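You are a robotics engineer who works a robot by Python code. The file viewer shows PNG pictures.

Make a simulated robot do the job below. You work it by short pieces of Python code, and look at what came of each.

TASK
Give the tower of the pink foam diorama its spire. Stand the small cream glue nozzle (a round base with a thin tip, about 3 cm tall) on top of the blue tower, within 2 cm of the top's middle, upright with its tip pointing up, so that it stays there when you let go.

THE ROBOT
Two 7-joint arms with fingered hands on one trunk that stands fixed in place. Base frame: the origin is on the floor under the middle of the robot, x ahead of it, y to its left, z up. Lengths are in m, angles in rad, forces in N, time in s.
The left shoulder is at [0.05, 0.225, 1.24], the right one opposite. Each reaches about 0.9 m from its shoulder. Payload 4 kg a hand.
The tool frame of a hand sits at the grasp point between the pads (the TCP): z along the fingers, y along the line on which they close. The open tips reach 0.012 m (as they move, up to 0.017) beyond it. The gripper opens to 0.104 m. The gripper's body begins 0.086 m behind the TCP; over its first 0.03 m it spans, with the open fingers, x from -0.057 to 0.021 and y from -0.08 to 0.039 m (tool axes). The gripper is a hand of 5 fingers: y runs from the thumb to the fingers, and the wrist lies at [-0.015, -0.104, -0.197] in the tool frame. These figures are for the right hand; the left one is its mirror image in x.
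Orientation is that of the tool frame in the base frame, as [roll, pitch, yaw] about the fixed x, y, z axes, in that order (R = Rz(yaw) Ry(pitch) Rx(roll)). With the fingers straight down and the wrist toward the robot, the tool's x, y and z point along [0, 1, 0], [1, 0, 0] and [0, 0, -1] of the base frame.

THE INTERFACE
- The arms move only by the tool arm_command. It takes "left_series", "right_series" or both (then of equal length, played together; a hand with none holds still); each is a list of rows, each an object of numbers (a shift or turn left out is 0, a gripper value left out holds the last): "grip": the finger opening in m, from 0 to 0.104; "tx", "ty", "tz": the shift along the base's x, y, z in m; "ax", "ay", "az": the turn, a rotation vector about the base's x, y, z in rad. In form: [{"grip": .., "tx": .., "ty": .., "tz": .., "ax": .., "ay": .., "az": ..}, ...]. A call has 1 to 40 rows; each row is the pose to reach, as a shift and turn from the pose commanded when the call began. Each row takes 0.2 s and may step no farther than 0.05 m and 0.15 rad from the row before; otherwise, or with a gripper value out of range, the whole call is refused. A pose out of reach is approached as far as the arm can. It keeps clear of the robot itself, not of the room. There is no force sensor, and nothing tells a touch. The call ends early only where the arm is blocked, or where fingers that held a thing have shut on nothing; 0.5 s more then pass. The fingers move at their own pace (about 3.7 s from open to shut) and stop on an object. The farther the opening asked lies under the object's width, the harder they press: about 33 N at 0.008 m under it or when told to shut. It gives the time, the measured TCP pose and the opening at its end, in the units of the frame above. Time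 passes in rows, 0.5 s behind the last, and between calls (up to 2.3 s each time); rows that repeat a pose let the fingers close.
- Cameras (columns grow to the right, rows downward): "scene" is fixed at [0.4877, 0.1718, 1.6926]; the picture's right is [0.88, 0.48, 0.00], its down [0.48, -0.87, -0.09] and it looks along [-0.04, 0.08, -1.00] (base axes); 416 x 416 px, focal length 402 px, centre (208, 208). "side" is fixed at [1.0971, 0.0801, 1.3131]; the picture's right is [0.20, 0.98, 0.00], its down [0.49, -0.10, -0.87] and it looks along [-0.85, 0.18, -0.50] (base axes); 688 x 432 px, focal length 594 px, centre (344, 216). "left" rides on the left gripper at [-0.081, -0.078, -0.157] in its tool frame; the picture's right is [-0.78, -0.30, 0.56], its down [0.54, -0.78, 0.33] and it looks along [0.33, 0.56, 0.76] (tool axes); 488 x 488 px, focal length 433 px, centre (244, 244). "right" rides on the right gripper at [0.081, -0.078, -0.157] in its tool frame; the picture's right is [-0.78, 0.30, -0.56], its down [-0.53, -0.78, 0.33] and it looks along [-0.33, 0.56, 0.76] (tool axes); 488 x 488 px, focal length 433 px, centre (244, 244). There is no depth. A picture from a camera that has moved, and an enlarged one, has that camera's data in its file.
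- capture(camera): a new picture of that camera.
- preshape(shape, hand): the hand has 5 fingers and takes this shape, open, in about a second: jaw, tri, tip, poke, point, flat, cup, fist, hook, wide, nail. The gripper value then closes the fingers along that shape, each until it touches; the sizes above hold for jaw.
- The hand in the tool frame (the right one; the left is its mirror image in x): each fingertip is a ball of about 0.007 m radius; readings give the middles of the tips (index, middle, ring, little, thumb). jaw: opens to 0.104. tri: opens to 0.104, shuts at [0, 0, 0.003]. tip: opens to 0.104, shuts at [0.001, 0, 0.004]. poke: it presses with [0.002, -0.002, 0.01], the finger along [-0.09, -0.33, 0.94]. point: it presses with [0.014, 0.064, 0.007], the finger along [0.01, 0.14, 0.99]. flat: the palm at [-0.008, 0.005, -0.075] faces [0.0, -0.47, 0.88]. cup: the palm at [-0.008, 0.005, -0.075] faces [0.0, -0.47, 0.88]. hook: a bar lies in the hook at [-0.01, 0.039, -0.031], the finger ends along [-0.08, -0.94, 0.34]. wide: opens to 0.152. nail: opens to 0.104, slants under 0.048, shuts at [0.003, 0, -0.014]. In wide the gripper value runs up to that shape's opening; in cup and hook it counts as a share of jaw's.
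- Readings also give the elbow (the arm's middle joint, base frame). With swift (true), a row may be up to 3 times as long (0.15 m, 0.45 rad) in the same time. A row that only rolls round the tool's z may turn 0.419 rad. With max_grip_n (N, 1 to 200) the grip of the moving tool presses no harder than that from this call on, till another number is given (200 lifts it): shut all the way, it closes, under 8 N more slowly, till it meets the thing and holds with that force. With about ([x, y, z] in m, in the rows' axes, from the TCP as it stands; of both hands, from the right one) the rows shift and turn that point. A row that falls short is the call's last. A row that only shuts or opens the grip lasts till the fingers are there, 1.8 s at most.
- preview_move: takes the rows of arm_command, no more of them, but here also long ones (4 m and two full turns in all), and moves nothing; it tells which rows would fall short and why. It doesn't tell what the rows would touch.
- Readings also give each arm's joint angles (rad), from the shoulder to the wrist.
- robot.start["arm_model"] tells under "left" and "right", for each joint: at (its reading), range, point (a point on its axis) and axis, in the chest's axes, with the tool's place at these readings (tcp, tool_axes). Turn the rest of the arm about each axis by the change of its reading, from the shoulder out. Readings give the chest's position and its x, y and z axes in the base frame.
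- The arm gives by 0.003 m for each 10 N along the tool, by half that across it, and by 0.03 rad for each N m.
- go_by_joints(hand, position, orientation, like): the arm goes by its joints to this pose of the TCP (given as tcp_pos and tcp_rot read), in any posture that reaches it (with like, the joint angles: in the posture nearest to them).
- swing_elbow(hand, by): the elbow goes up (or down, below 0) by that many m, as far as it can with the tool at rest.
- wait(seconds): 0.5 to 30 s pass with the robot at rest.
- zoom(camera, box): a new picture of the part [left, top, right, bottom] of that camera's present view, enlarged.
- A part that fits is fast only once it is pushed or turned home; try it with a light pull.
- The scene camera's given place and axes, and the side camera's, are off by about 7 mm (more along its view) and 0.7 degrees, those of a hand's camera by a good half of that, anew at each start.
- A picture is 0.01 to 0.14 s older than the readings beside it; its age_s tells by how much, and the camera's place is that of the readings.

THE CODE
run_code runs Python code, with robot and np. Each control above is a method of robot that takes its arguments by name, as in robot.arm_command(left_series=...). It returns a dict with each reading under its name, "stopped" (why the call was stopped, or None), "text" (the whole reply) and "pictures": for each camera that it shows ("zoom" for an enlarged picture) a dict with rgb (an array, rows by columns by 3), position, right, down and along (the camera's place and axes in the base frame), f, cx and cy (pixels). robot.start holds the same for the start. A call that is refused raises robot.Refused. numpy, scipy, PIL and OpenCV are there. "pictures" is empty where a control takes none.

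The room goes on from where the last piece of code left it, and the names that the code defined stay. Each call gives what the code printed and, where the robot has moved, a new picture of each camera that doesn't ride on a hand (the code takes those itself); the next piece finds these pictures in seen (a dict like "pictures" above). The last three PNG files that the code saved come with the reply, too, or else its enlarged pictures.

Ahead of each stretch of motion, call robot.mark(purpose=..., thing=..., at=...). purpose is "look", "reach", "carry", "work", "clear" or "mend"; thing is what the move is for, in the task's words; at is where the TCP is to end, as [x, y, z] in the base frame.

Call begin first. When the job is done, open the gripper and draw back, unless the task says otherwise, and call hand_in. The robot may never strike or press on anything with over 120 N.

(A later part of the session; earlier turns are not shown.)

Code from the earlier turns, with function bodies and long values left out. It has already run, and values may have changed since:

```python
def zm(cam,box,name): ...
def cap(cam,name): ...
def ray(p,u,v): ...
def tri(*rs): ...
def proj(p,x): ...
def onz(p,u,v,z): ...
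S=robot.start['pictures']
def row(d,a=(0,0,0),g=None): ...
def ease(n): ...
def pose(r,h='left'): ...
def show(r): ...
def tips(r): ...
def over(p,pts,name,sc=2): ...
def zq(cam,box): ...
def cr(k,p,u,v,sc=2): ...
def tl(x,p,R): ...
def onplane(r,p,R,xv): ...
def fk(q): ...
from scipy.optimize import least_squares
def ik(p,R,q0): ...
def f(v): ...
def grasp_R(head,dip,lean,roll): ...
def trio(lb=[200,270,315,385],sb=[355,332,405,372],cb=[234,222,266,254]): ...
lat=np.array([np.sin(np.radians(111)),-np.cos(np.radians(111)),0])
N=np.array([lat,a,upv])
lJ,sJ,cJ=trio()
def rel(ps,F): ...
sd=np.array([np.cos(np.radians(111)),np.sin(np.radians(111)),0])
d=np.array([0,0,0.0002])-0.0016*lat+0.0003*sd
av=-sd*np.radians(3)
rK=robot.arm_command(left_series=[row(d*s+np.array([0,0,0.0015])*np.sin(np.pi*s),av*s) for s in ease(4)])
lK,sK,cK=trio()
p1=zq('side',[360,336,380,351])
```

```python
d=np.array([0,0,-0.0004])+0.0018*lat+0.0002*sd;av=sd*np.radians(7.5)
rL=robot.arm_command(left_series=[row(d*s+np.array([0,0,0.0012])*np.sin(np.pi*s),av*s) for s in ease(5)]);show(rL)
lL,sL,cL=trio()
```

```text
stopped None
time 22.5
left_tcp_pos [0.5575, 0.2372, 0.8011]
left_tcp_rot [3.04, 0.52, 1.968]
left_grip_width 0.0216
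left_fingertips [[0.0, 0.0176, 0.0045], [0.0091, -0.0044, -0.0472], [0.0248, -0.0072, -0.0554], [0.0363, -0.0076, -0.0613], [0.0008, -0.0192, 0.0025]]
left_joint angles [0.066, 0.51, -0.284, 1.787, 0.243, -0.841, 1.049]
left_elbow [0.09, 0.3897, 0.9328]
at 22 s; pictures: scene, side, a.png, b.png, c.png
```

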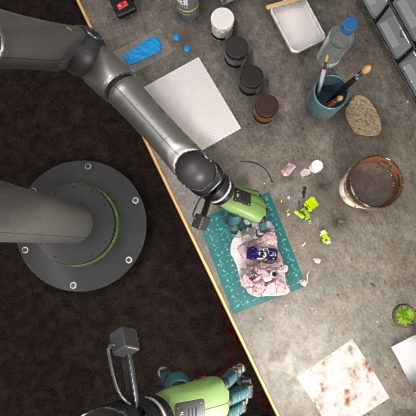

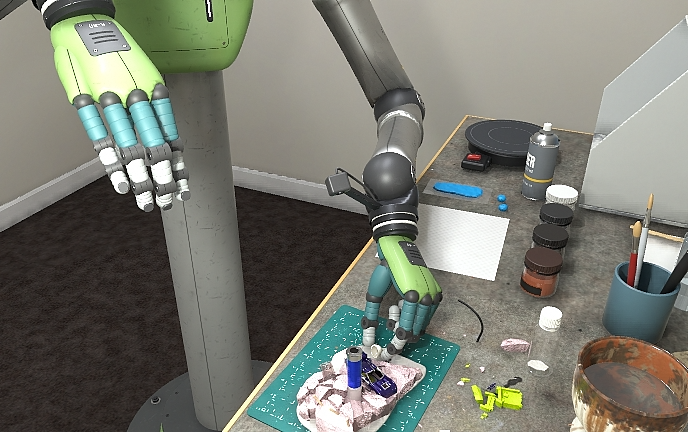

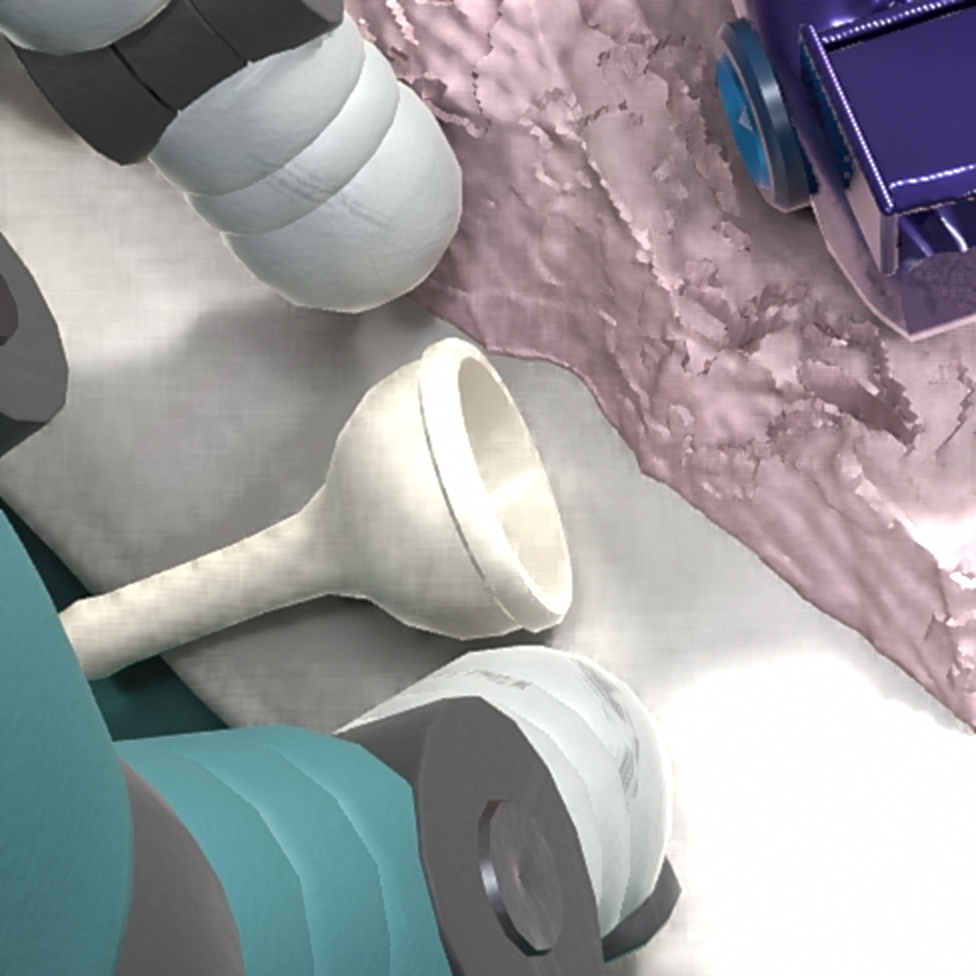

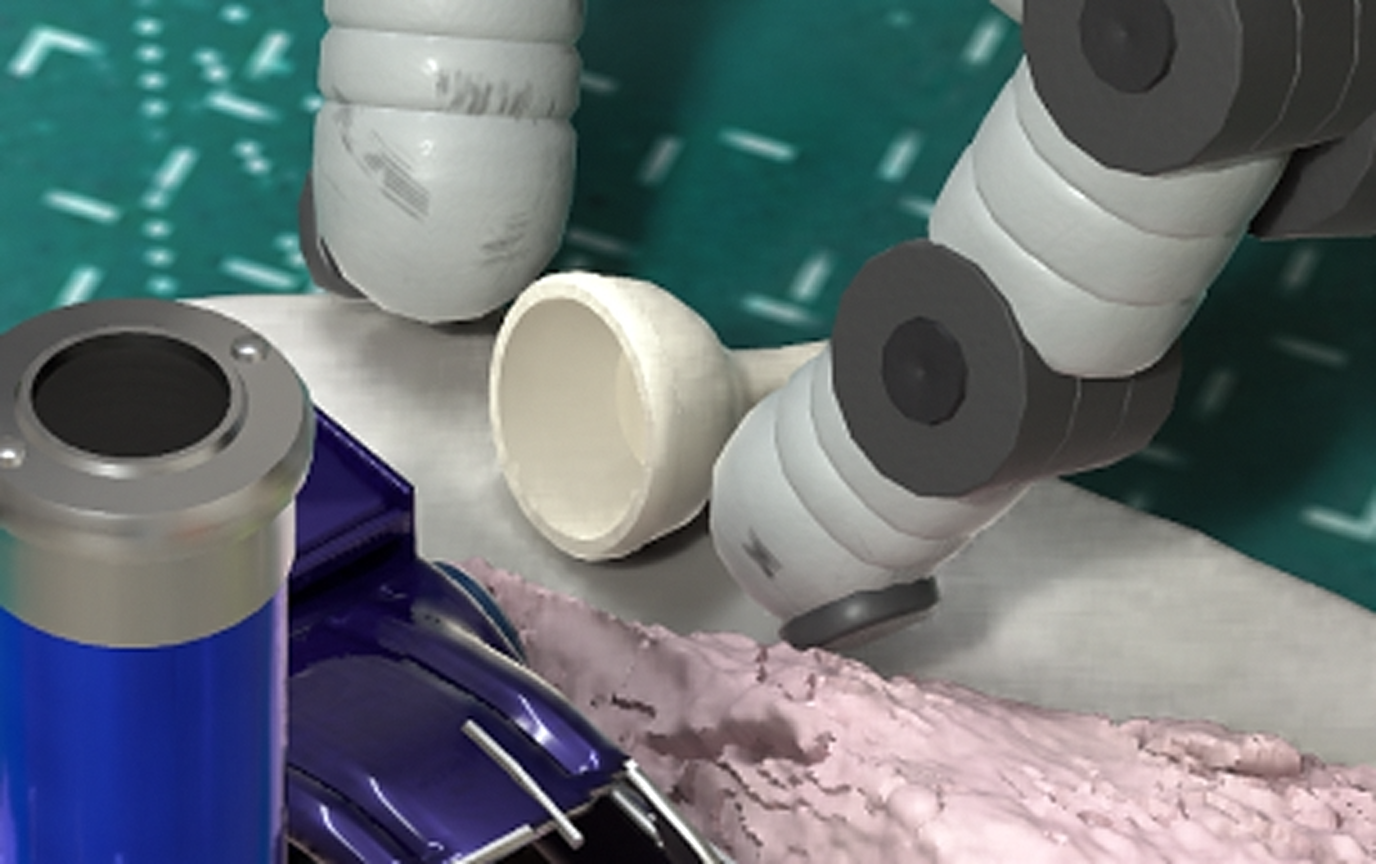

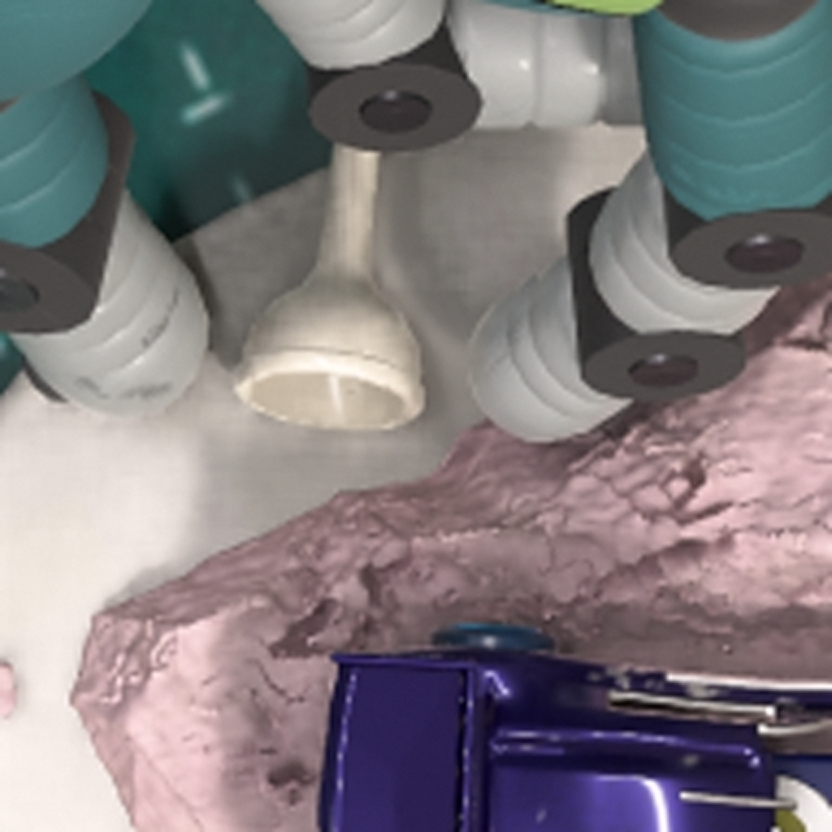

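```python
X=rel((lL,sL,cL),{'i':((335,185),(834,510),(545,362)),'t':((519,798),(445,193),(122,329)),'base':((509,484),(571,417),(331,398))})
print(robot.preview_move(left_series=[row((0,0,0))])['text']);print(tips(rL))
```

```text
i [0.573  0.2435 0.8006] [0.0021, 0.0006, 0.0024]
t [0.5402 0.229  0.7985] [0.0018, 0.0005, 0.0022]
base [0.5584 0.2322 0.7965] [0.0021, 0.0008, 0.0027]
[array([17.7,  4. ,  5.4]), array([-18.1,   2.8,   2.9])] [12.1, 10.0]
every row is in reach
left fingertips at the last pose, as now bent (base frame): [[0.574, 0.242, 0.797], [0.536, 0.261, 0.835], [0.526, 0.276, 0.834], [0.519, 0.288, 0.833], [0.54, 0.227, 0.794]]
(array([0.57458435, 0.24291646, 0.79876397]), array([0.54070366, 0.22851744, 0.79685429]))
at 22 s; pictures: scene, side
```

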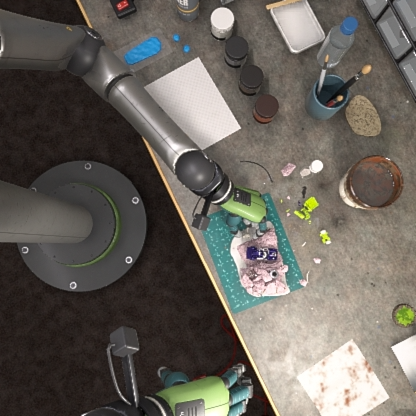

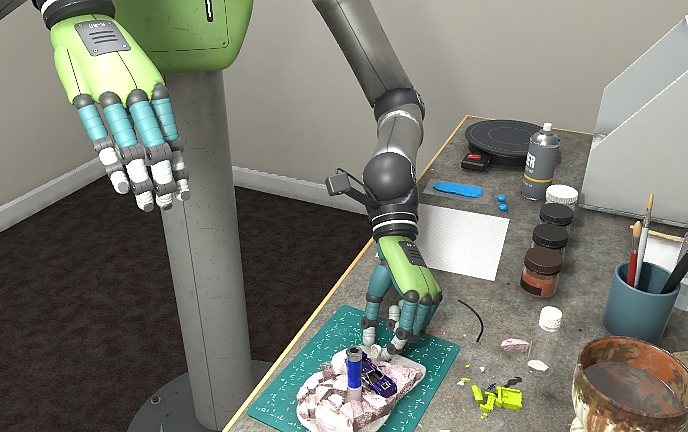

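```python
d=np.array([0,0,0.0010]);av=sd*np.radians(3)
rows=[row(d*s,av*s) for s in ease(3)]+[row(d,av,0.0)]
rM=robot.arm_command(left_series=rows,max_grip_n=3);show(rM)
lM,sM,cM=trio()
```

```text
stopped None
time 24.4
left_tcp_pos [0.5578, 0.2355, 0.8]
left_tcp_rot [3.098, 0.522, 1.999]
left_grip_width 0.0078
left_fingertips [[-0.0014, 0.0133, 0.0048], [0.0084, -0.0034, -0.0508], [0.0239, -0.0077, -0.0588], [0.0358, -0.0079, -0.064], [-0.0006, -0.0145, 0.004]]
left_joint angles [0.089, 0.518, -0.288, 1.78, 0.295, -0.885, 1.044]
left_elbow [0.0961, 0.3914, 0.9386]
at 24 s; pictures: scene, side, a.png, b.png, c.png
```

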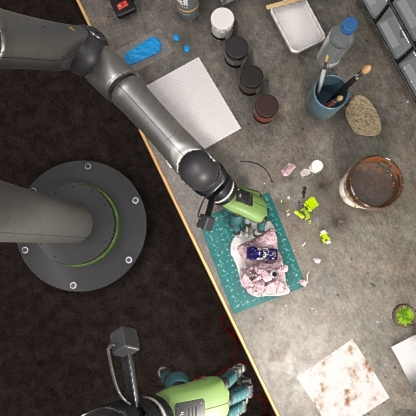

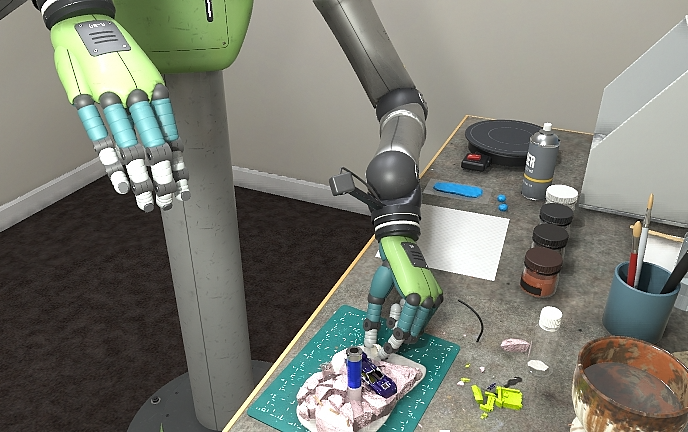

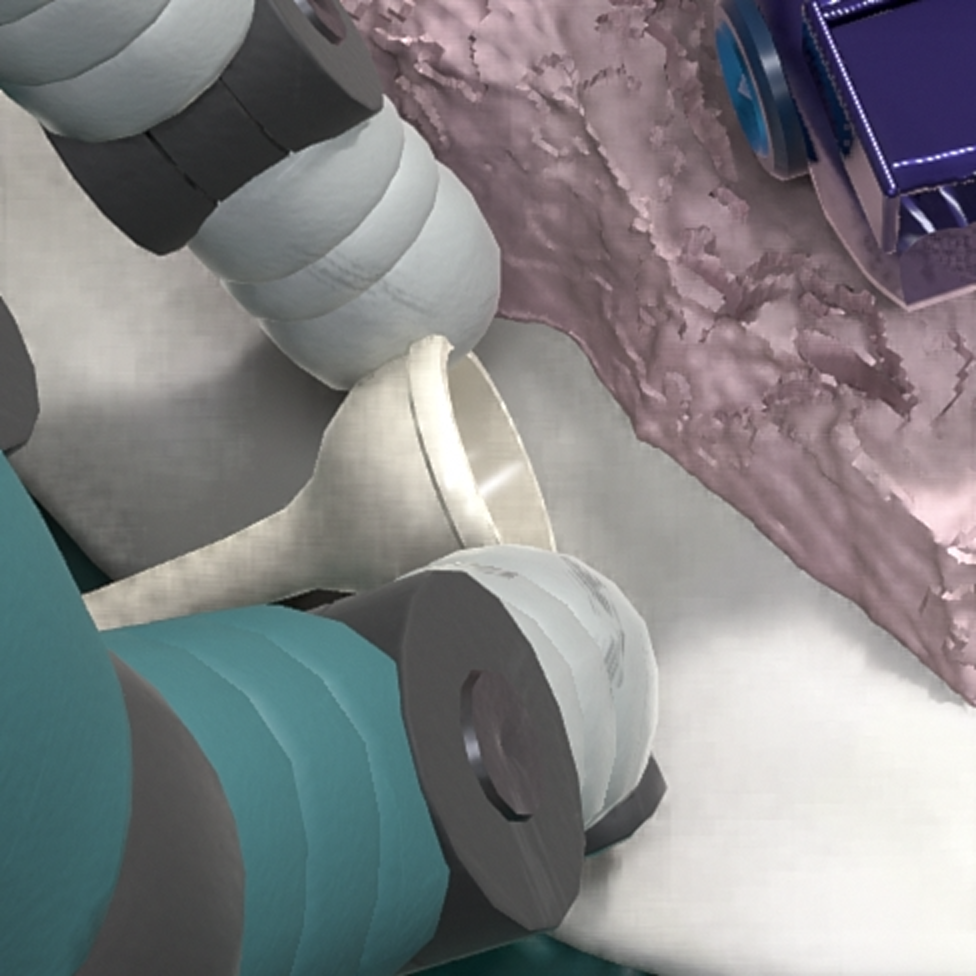

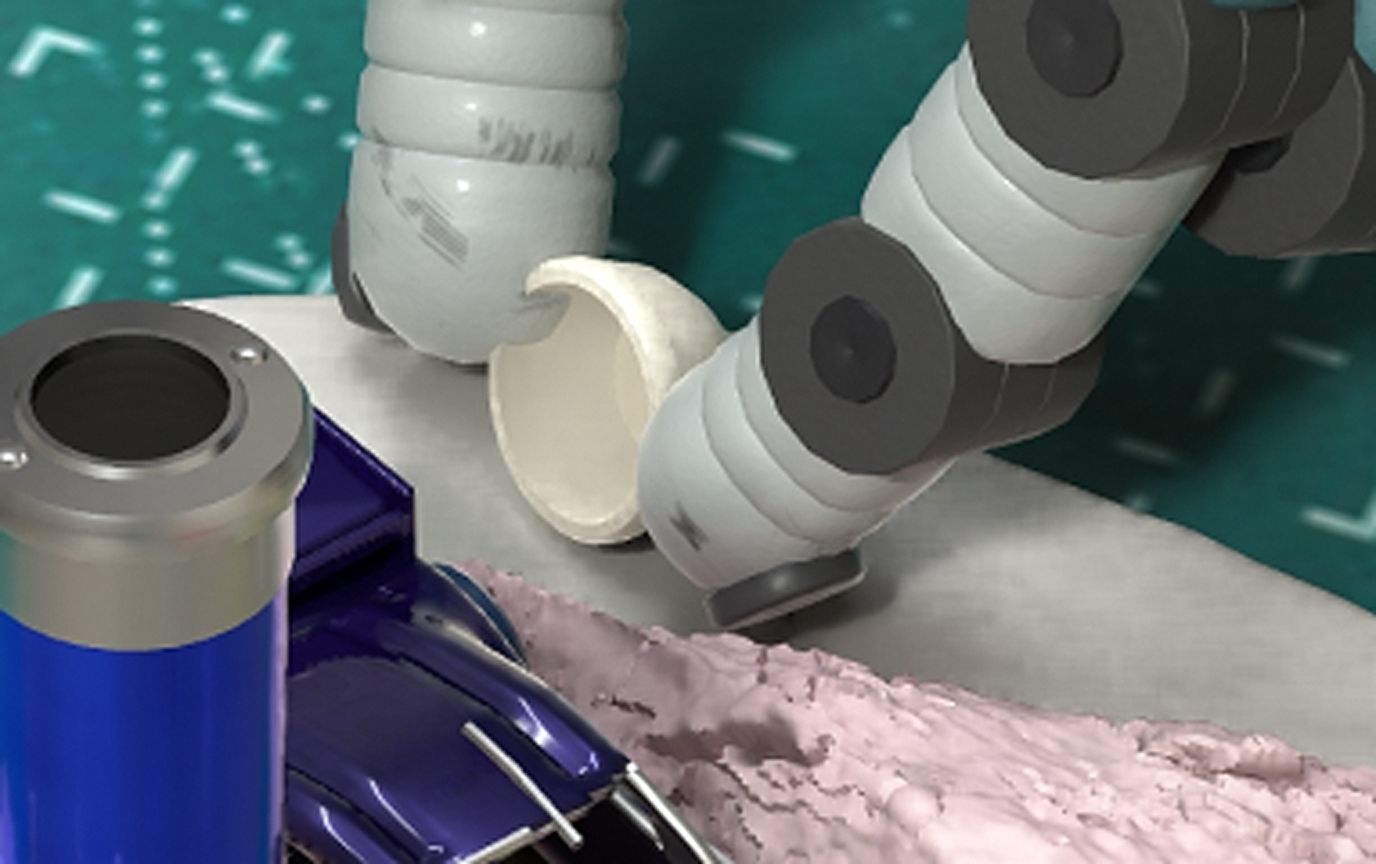

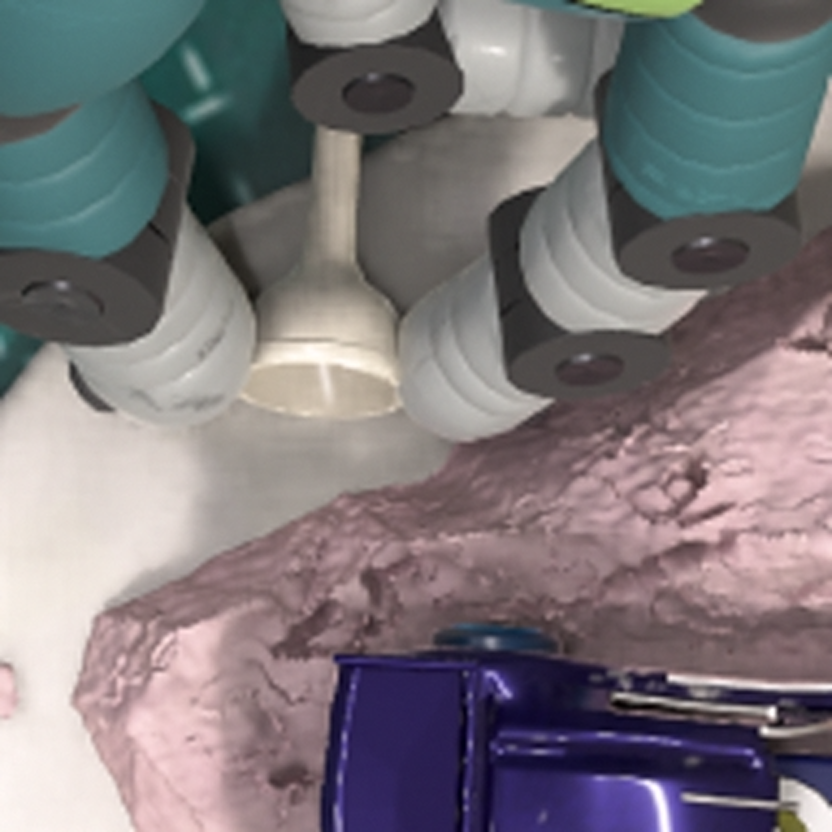

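```python
X=rel((lM,sM,cM),{'i':((372,268),(760,490),(472,365)),'t':((510,690),(481,232),(170,341)),'base':((492,480),(574,402),(323,387))})
robot.mark(purpose='carry',thing='cream glue nozzle',at=[0.634,0.187,0.881])
d=np.array([0,0,0.009])+0.002*sd
rN=robot.arm_command(left_series=[row((d[0]*s*s,d[1]*s*s,d[2]*s)) for s in ease(5)]);show(rN)
lN,sN,cN=trio(sb=[355,326,405,366])
```

```text
i [0.5679 0.241  0.7984] [0.0012, 0.0007, 0.0019]
t [0.5446 0.2303 0.7994] [0.0011, 0.0007, 0.0018]
base [0.5574 0.233  0.7969] [0.0013, 0.0011, 0.0023]
[array([12.7,  3.1,  2.5]), array([-12.9,   1.3,   3. ])] [9.5, 10.5]
stopped None
time 25.7
left_tcp_pos [0.5562, 0.2376, 0.8092]
left_tcp_rot [3.098, 0.522, 1.999]
left_grip_width 0.0086
left_fingertips [[-0.0014, 0.0133, 0.0048], [0.0076, -0.0042, -0.0526], [0.0252, -0.0078, -0.0596], [0.0359, -0.0071, -0.0657], [-0.0002, -0.0133, 0.0029]]
left_joint angles [0.089, 0.525, -0.283, 1.801, 0.304, -0.908, 1.045]
left_elbow [0.0959, 0.3962, 0.9373]
at 26 s; pictures: scene, side, a.png, b.png, c.png
```

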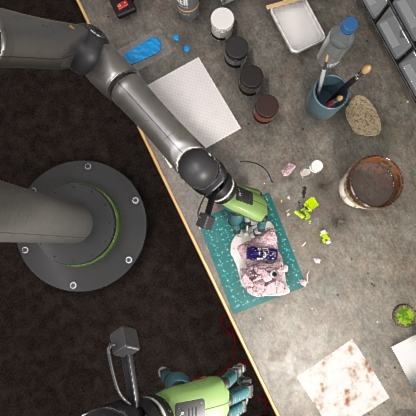

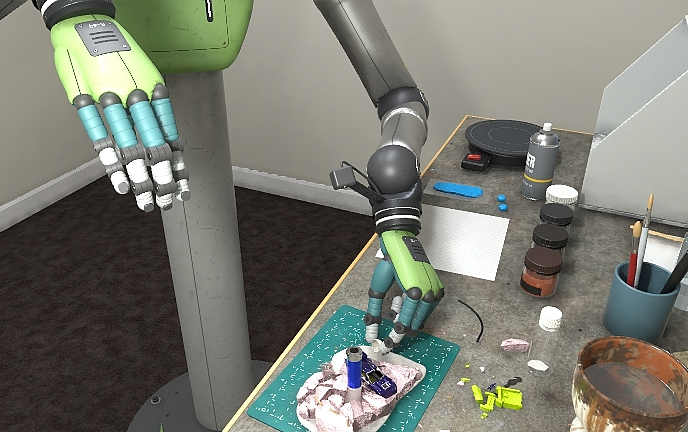

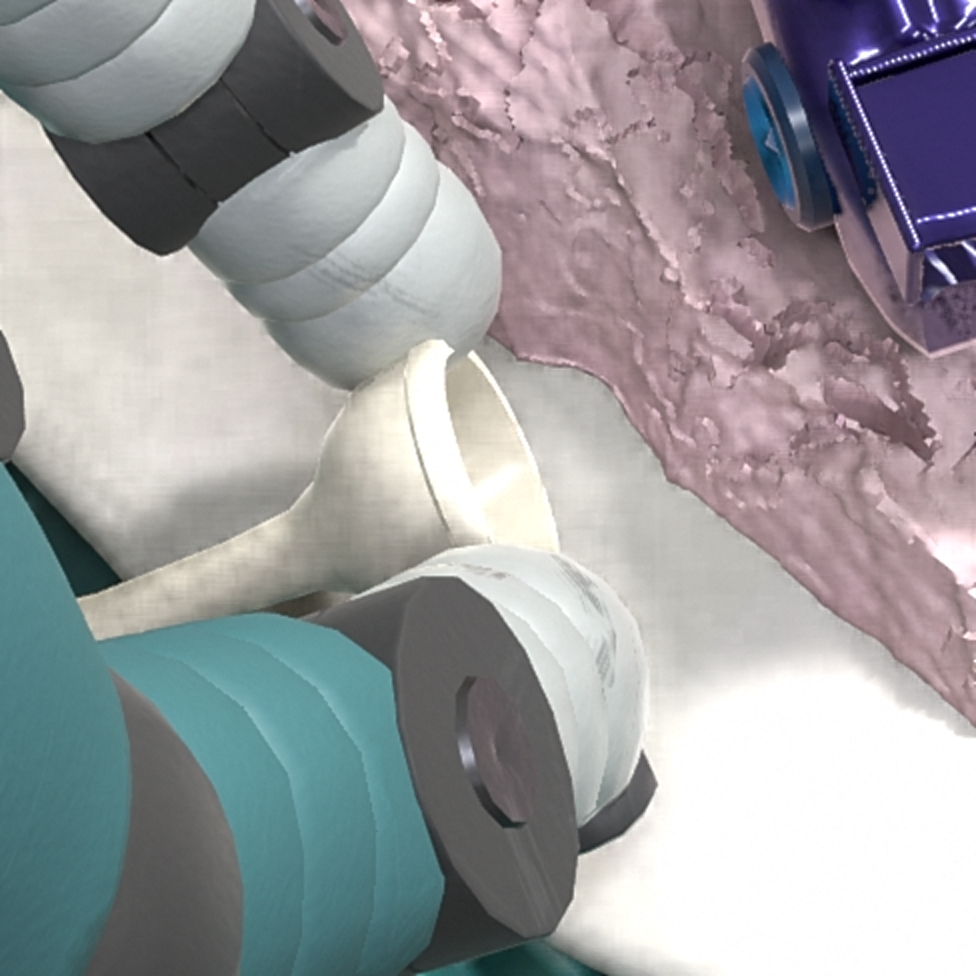

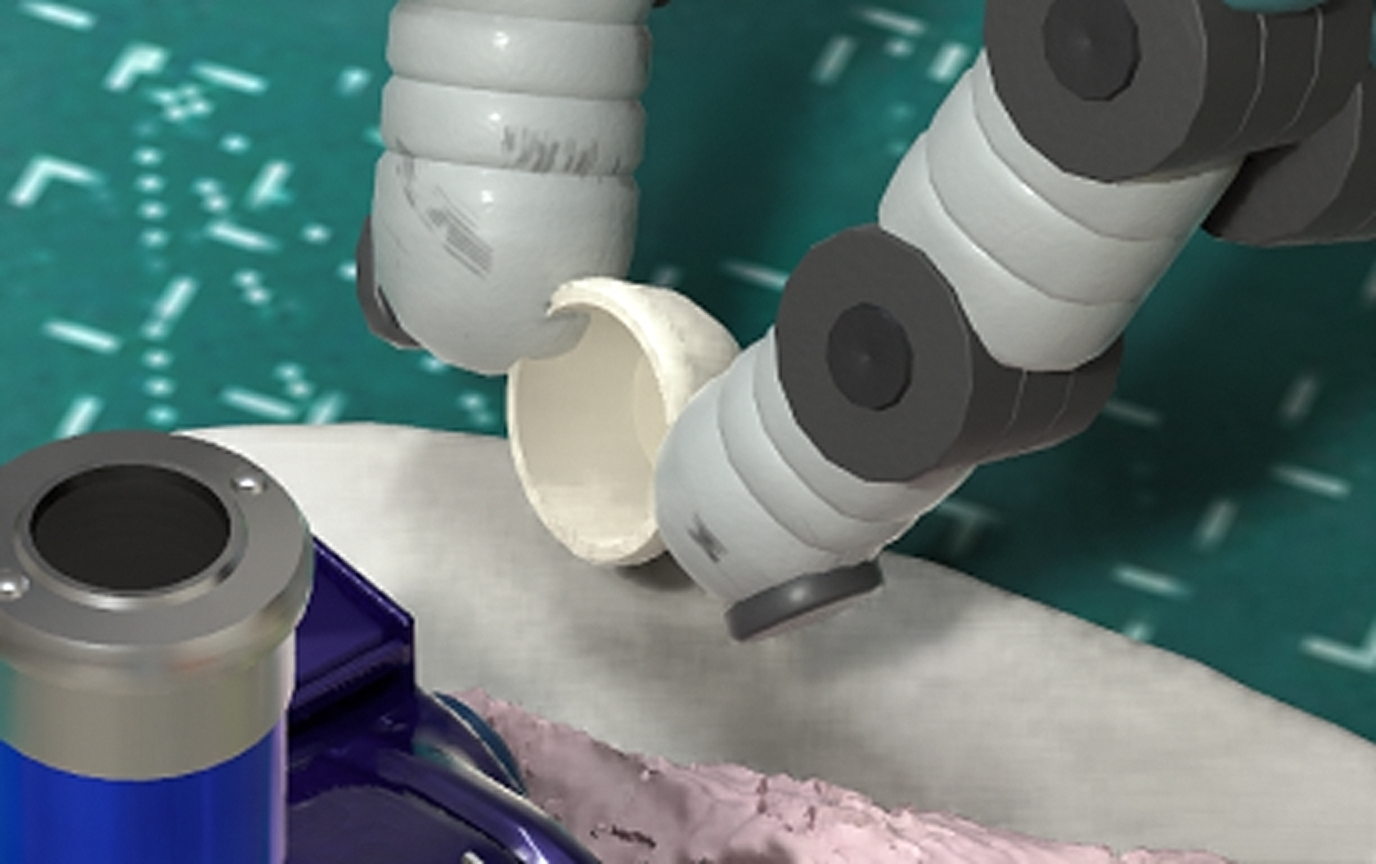

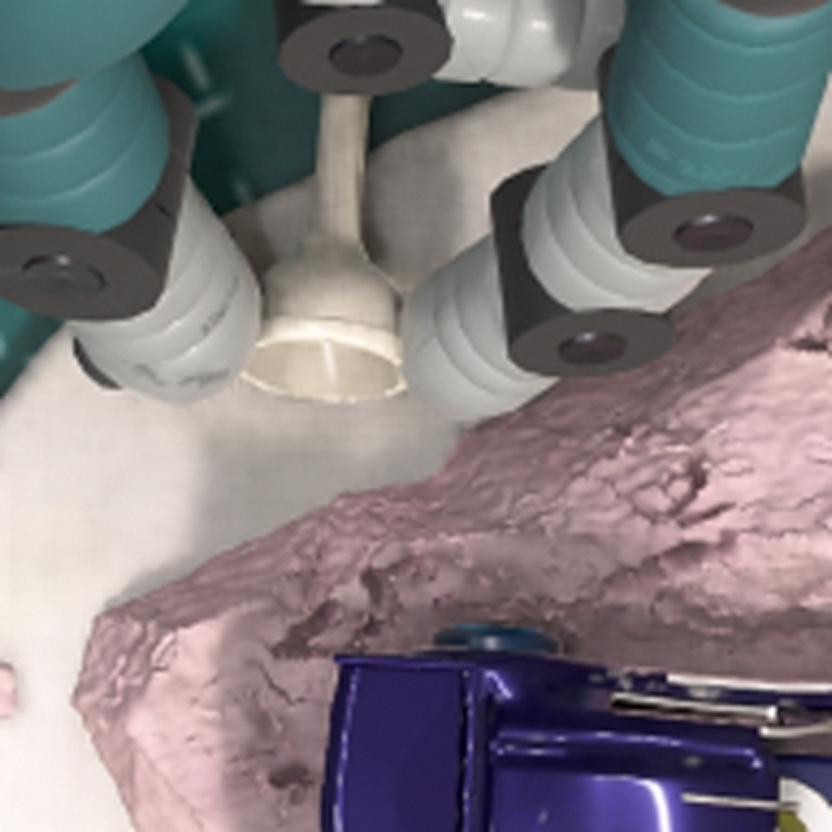

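```python
d=0.035*sd-0.008*lat+np.array([0,0,-0.003])
rO=robot.arm_command(left_series=[row(d*s) for s in ease(5)],max_grip_n=1);show(rO)
pO,RO=pose(rO)
def boxat(cam,x,w,h):
    u=proj(S[cam],x);return [int(round(u[0]-w/2)),int(round(u[1]-h/2)),int(round(u[0]-w/2))+w,int(round(u[1]-h/2))+h]
def trio2(r,dz=0):
    p,R=pose(r);x=p+R@np.array([0,0,0.004])+np.array([0,0,dz])
    return trio(sb=boxat('side',x,50,40),cb=boxat('scene',x+np.array([-0.002,-0.008,0]),32,32))
lO,sO,cO=trio2(rO)
```

```text
stopped None
time 27.1
left_tcp_pos [0.5349, 0.2673, 0.8057]
left_tcp_rot [3.098, 0.522, 1.999]
left_grip_width 0.01
left_fingertips [[-0.0007, 0.0133, 0.004], [0.0082, -0.004, -0.0503], [0.0245, -0.0072, -0.0573], [0.037, -0.0076, -0.0635], [-0.0004, -0.0138, 0.0032]]
left_joint angles [0.016, 0.613, -0.246, 1.834, 0.367, -0.853, 1.049]
left_elbow [0.0744, 0.4224, 0.9482]
at 27 s; pictures: scene, side, a.png, b.png, c.png
```

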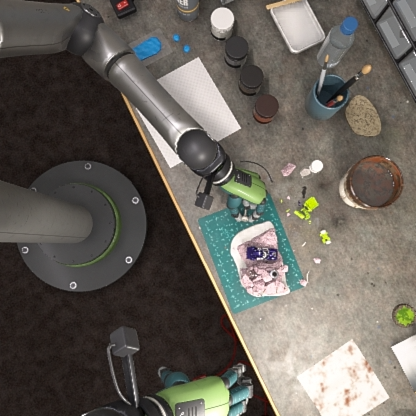

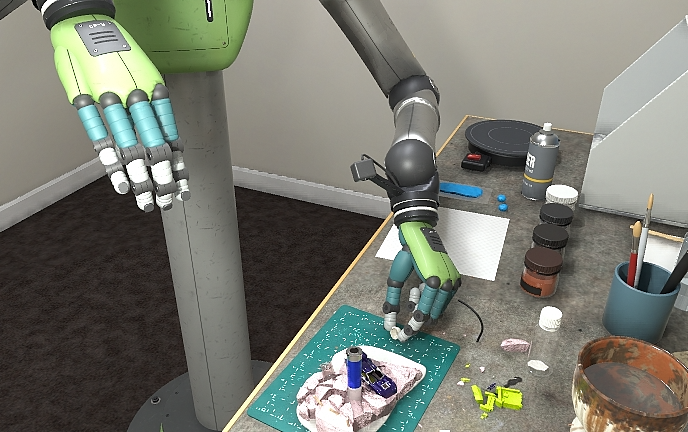

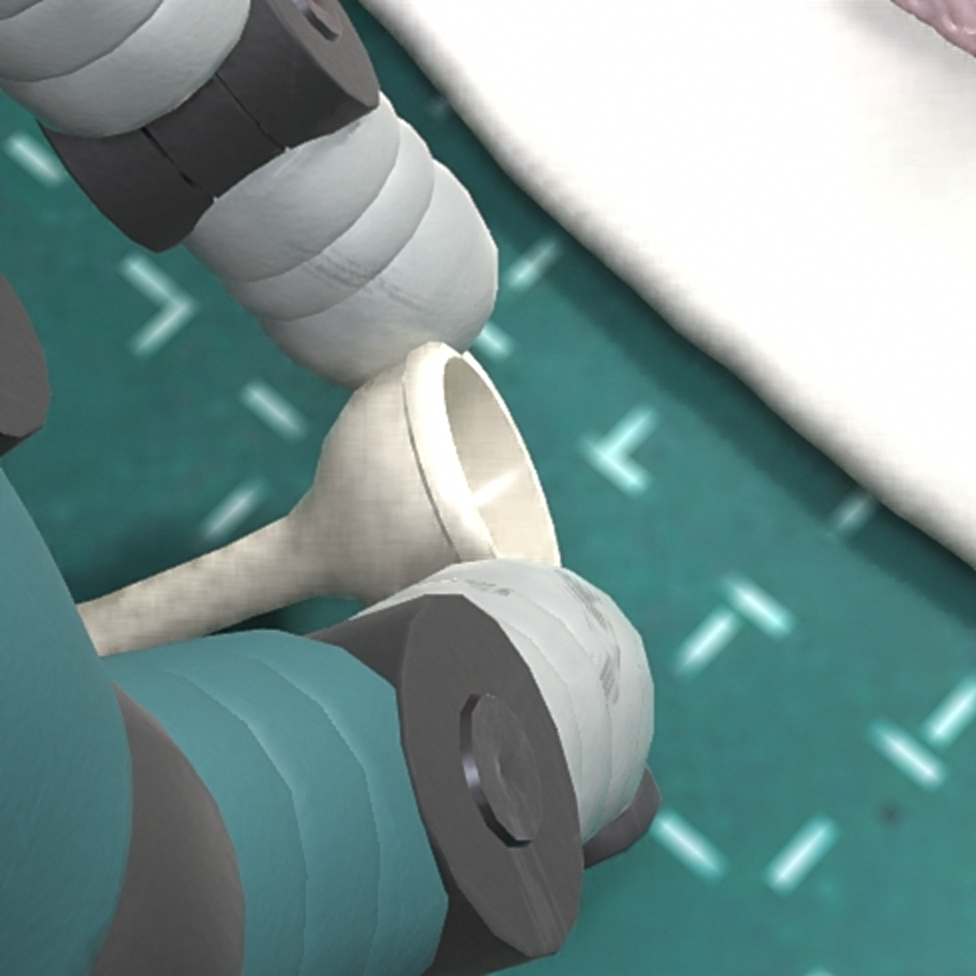

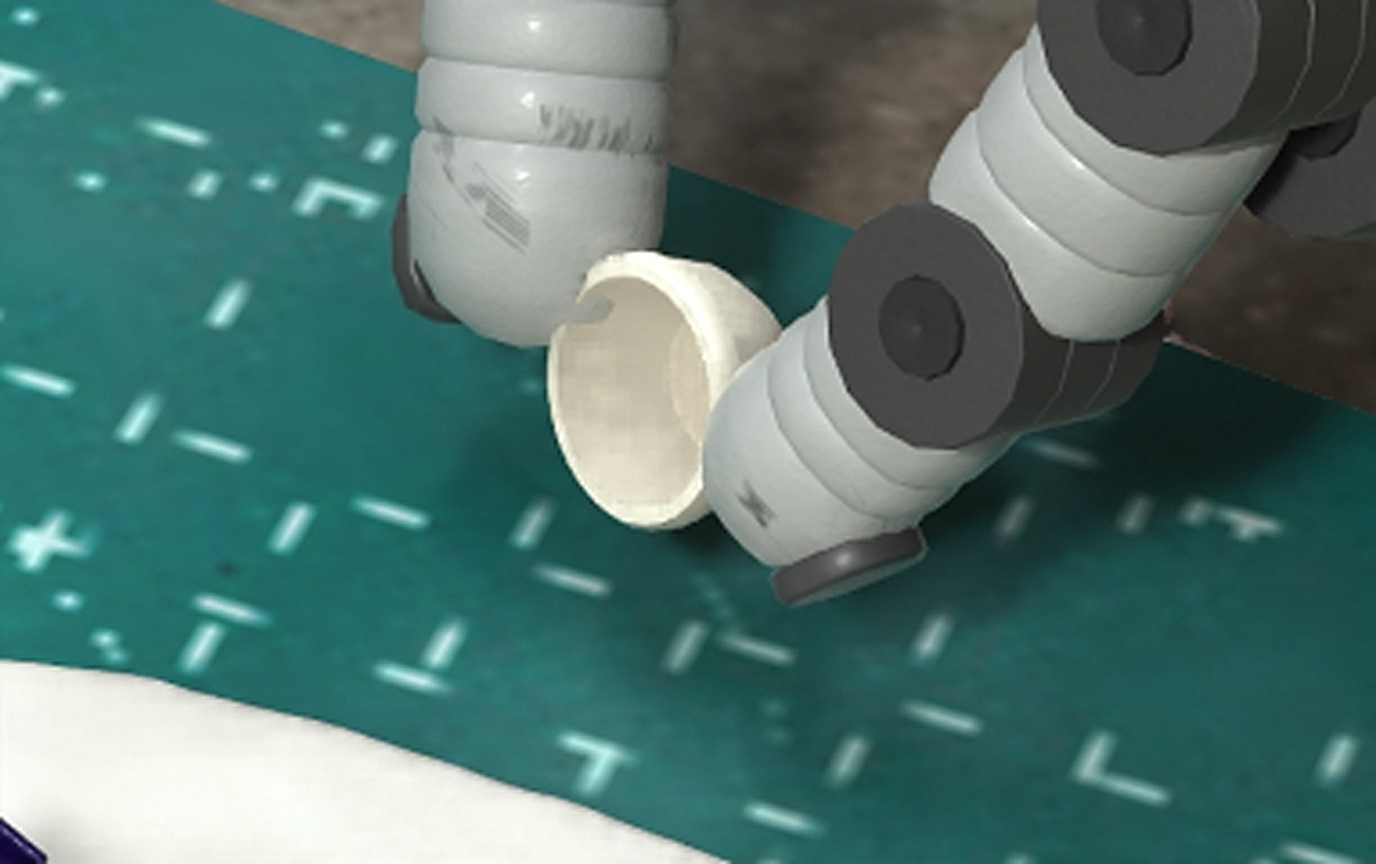

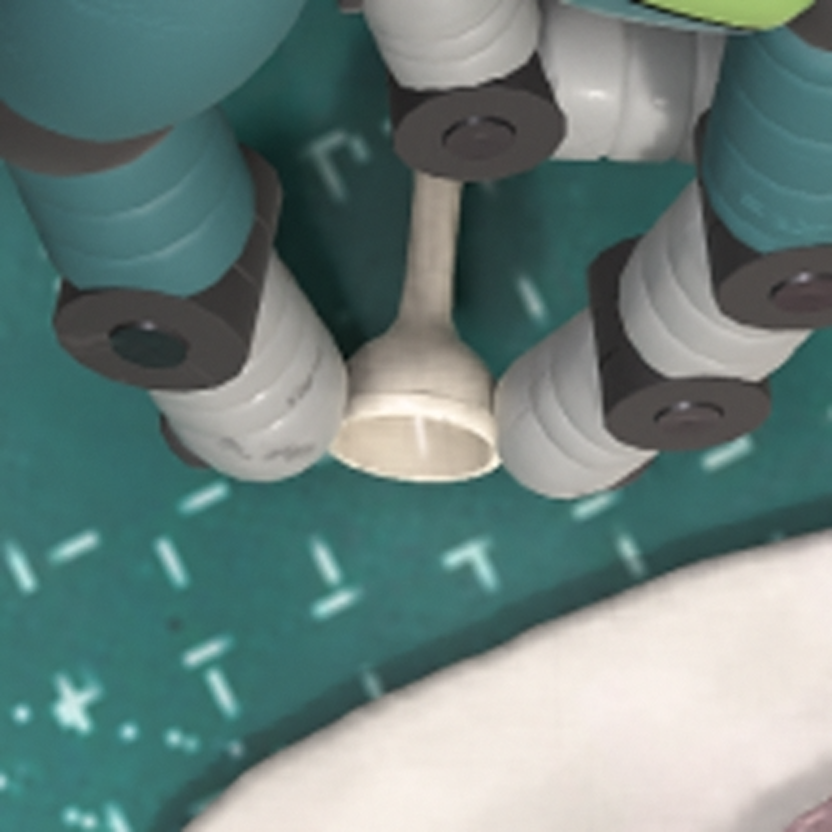

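```python
XN=rel((lN,sN,cN),{'i':((373,268),(779,502),(478,343)),'t':((499,690),(506,245),(176,317)),'base':((493,484),(594,423),(328,368))})
XO=rel((lO,sO,cO),{'i':((370,264),(822,466),(571,421)),'t':((504,706),(536,220),(263,396)),'base':((494,488),(636,390),(417,444))})
# rim pose from the three outlines
def fit_rim(sets,c0,a0,extra=()):
    rays=[cr(k,p,*u) for k,p,us in sets for u in us];idx=[j for j,(k,p,us) in enumerate(sets) for u in us]
    def f(v):
        a=a0+v[:3];a=a/np.linalg.norm(a);out=[v[:3]@a0*0.01]
        u=np.cross(a,[1,0.2,0.1]);u/=np.linalg.norm(u);w=np.cross(a,u);th=np.linspace(0,2*np.pi,720)
        ring=0.0082*(np.outer(np.cos(th),u)+np.outer(np.sin(th),w))
        for (o,d),j in zip(rays,idx):
            c=c0+v[3+3*j:6+3*j];out.append(np.linalg.norm(np.cross(ring+c-o,d),axis=1).min())
        return np.r_[out,0.02*v[3:]]*1000
    s=least_squares(f,np.zeros(3+3*len(sets)),diff_step=None,x_scale=0.01);a=a0+s.x[:3];return a/np.linalg.norm(a),s
def axis_from(l1,l2):
    n1=np.cross(l1[0][1],l1[1][1]);n2=np.cross(l2[0][1],l2[1][1]);a=np.cross(n1,n2);return a/np.linalg.norm(a)
aO=axis_from((cr('l',lO,494,488),cr('l',lO,90,630)),(cr('c',cO,417,444),cr('c',cO,439,182)));print(aO)
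aO2=axis_from((cr('l',lO,494,488),cr('l',lO,90,630)),(cr('s',sO,636,390),cr('s',sO,720,372)));print(aO2)
```

```text
i [0.5666 0.2421 0.8057] [0.0015, 0.0008, 0.0021]
t [0.5432 0.2319 0.8067] [0.0013, 0.0006, 0.0019]
base [0.5561 0.2342 0.8037] [0.0017, 0.001, 0.0025]
[array([12.6,  2.9,  2.9]), array([-12.9,   1.6,   3.6])] [10.0, 11.0]
i [0.547  0.2723 0.8038] [0.0013, 0.0007, 0.0018]
t [0.523  0.2616 0.8045] [0.0012, 0.0006, 0.0017]
base [0.5362 0.2643 0.8016] [0.0016, 0.0008, 0.0023]
[array([12.9,  2.9,  3.1]), array([-13.3,   1.3,   3.4])] [10.2, 10.9]
[-0.38374446  0.91099504 -0.15109011]
[-0.34024685  0.91045979 -0.23514899]
at 27 s; pictures: none, as the robot has not moved
```

```python
lO2=zq('left',[205,300,275,370]);sO2=zq('side',boxat('side',XO['base'],22,14));cO2=zq('scene',boxat('scene',XO['base']+np.array([-0.003,-0.004,0]),18,18))
for p,n in zip((lO2,sO2,cO2),'abc'):over(p,[],n+'.png')
```

```text
at 27 s; pictures: a.png, b.png, c.png
```

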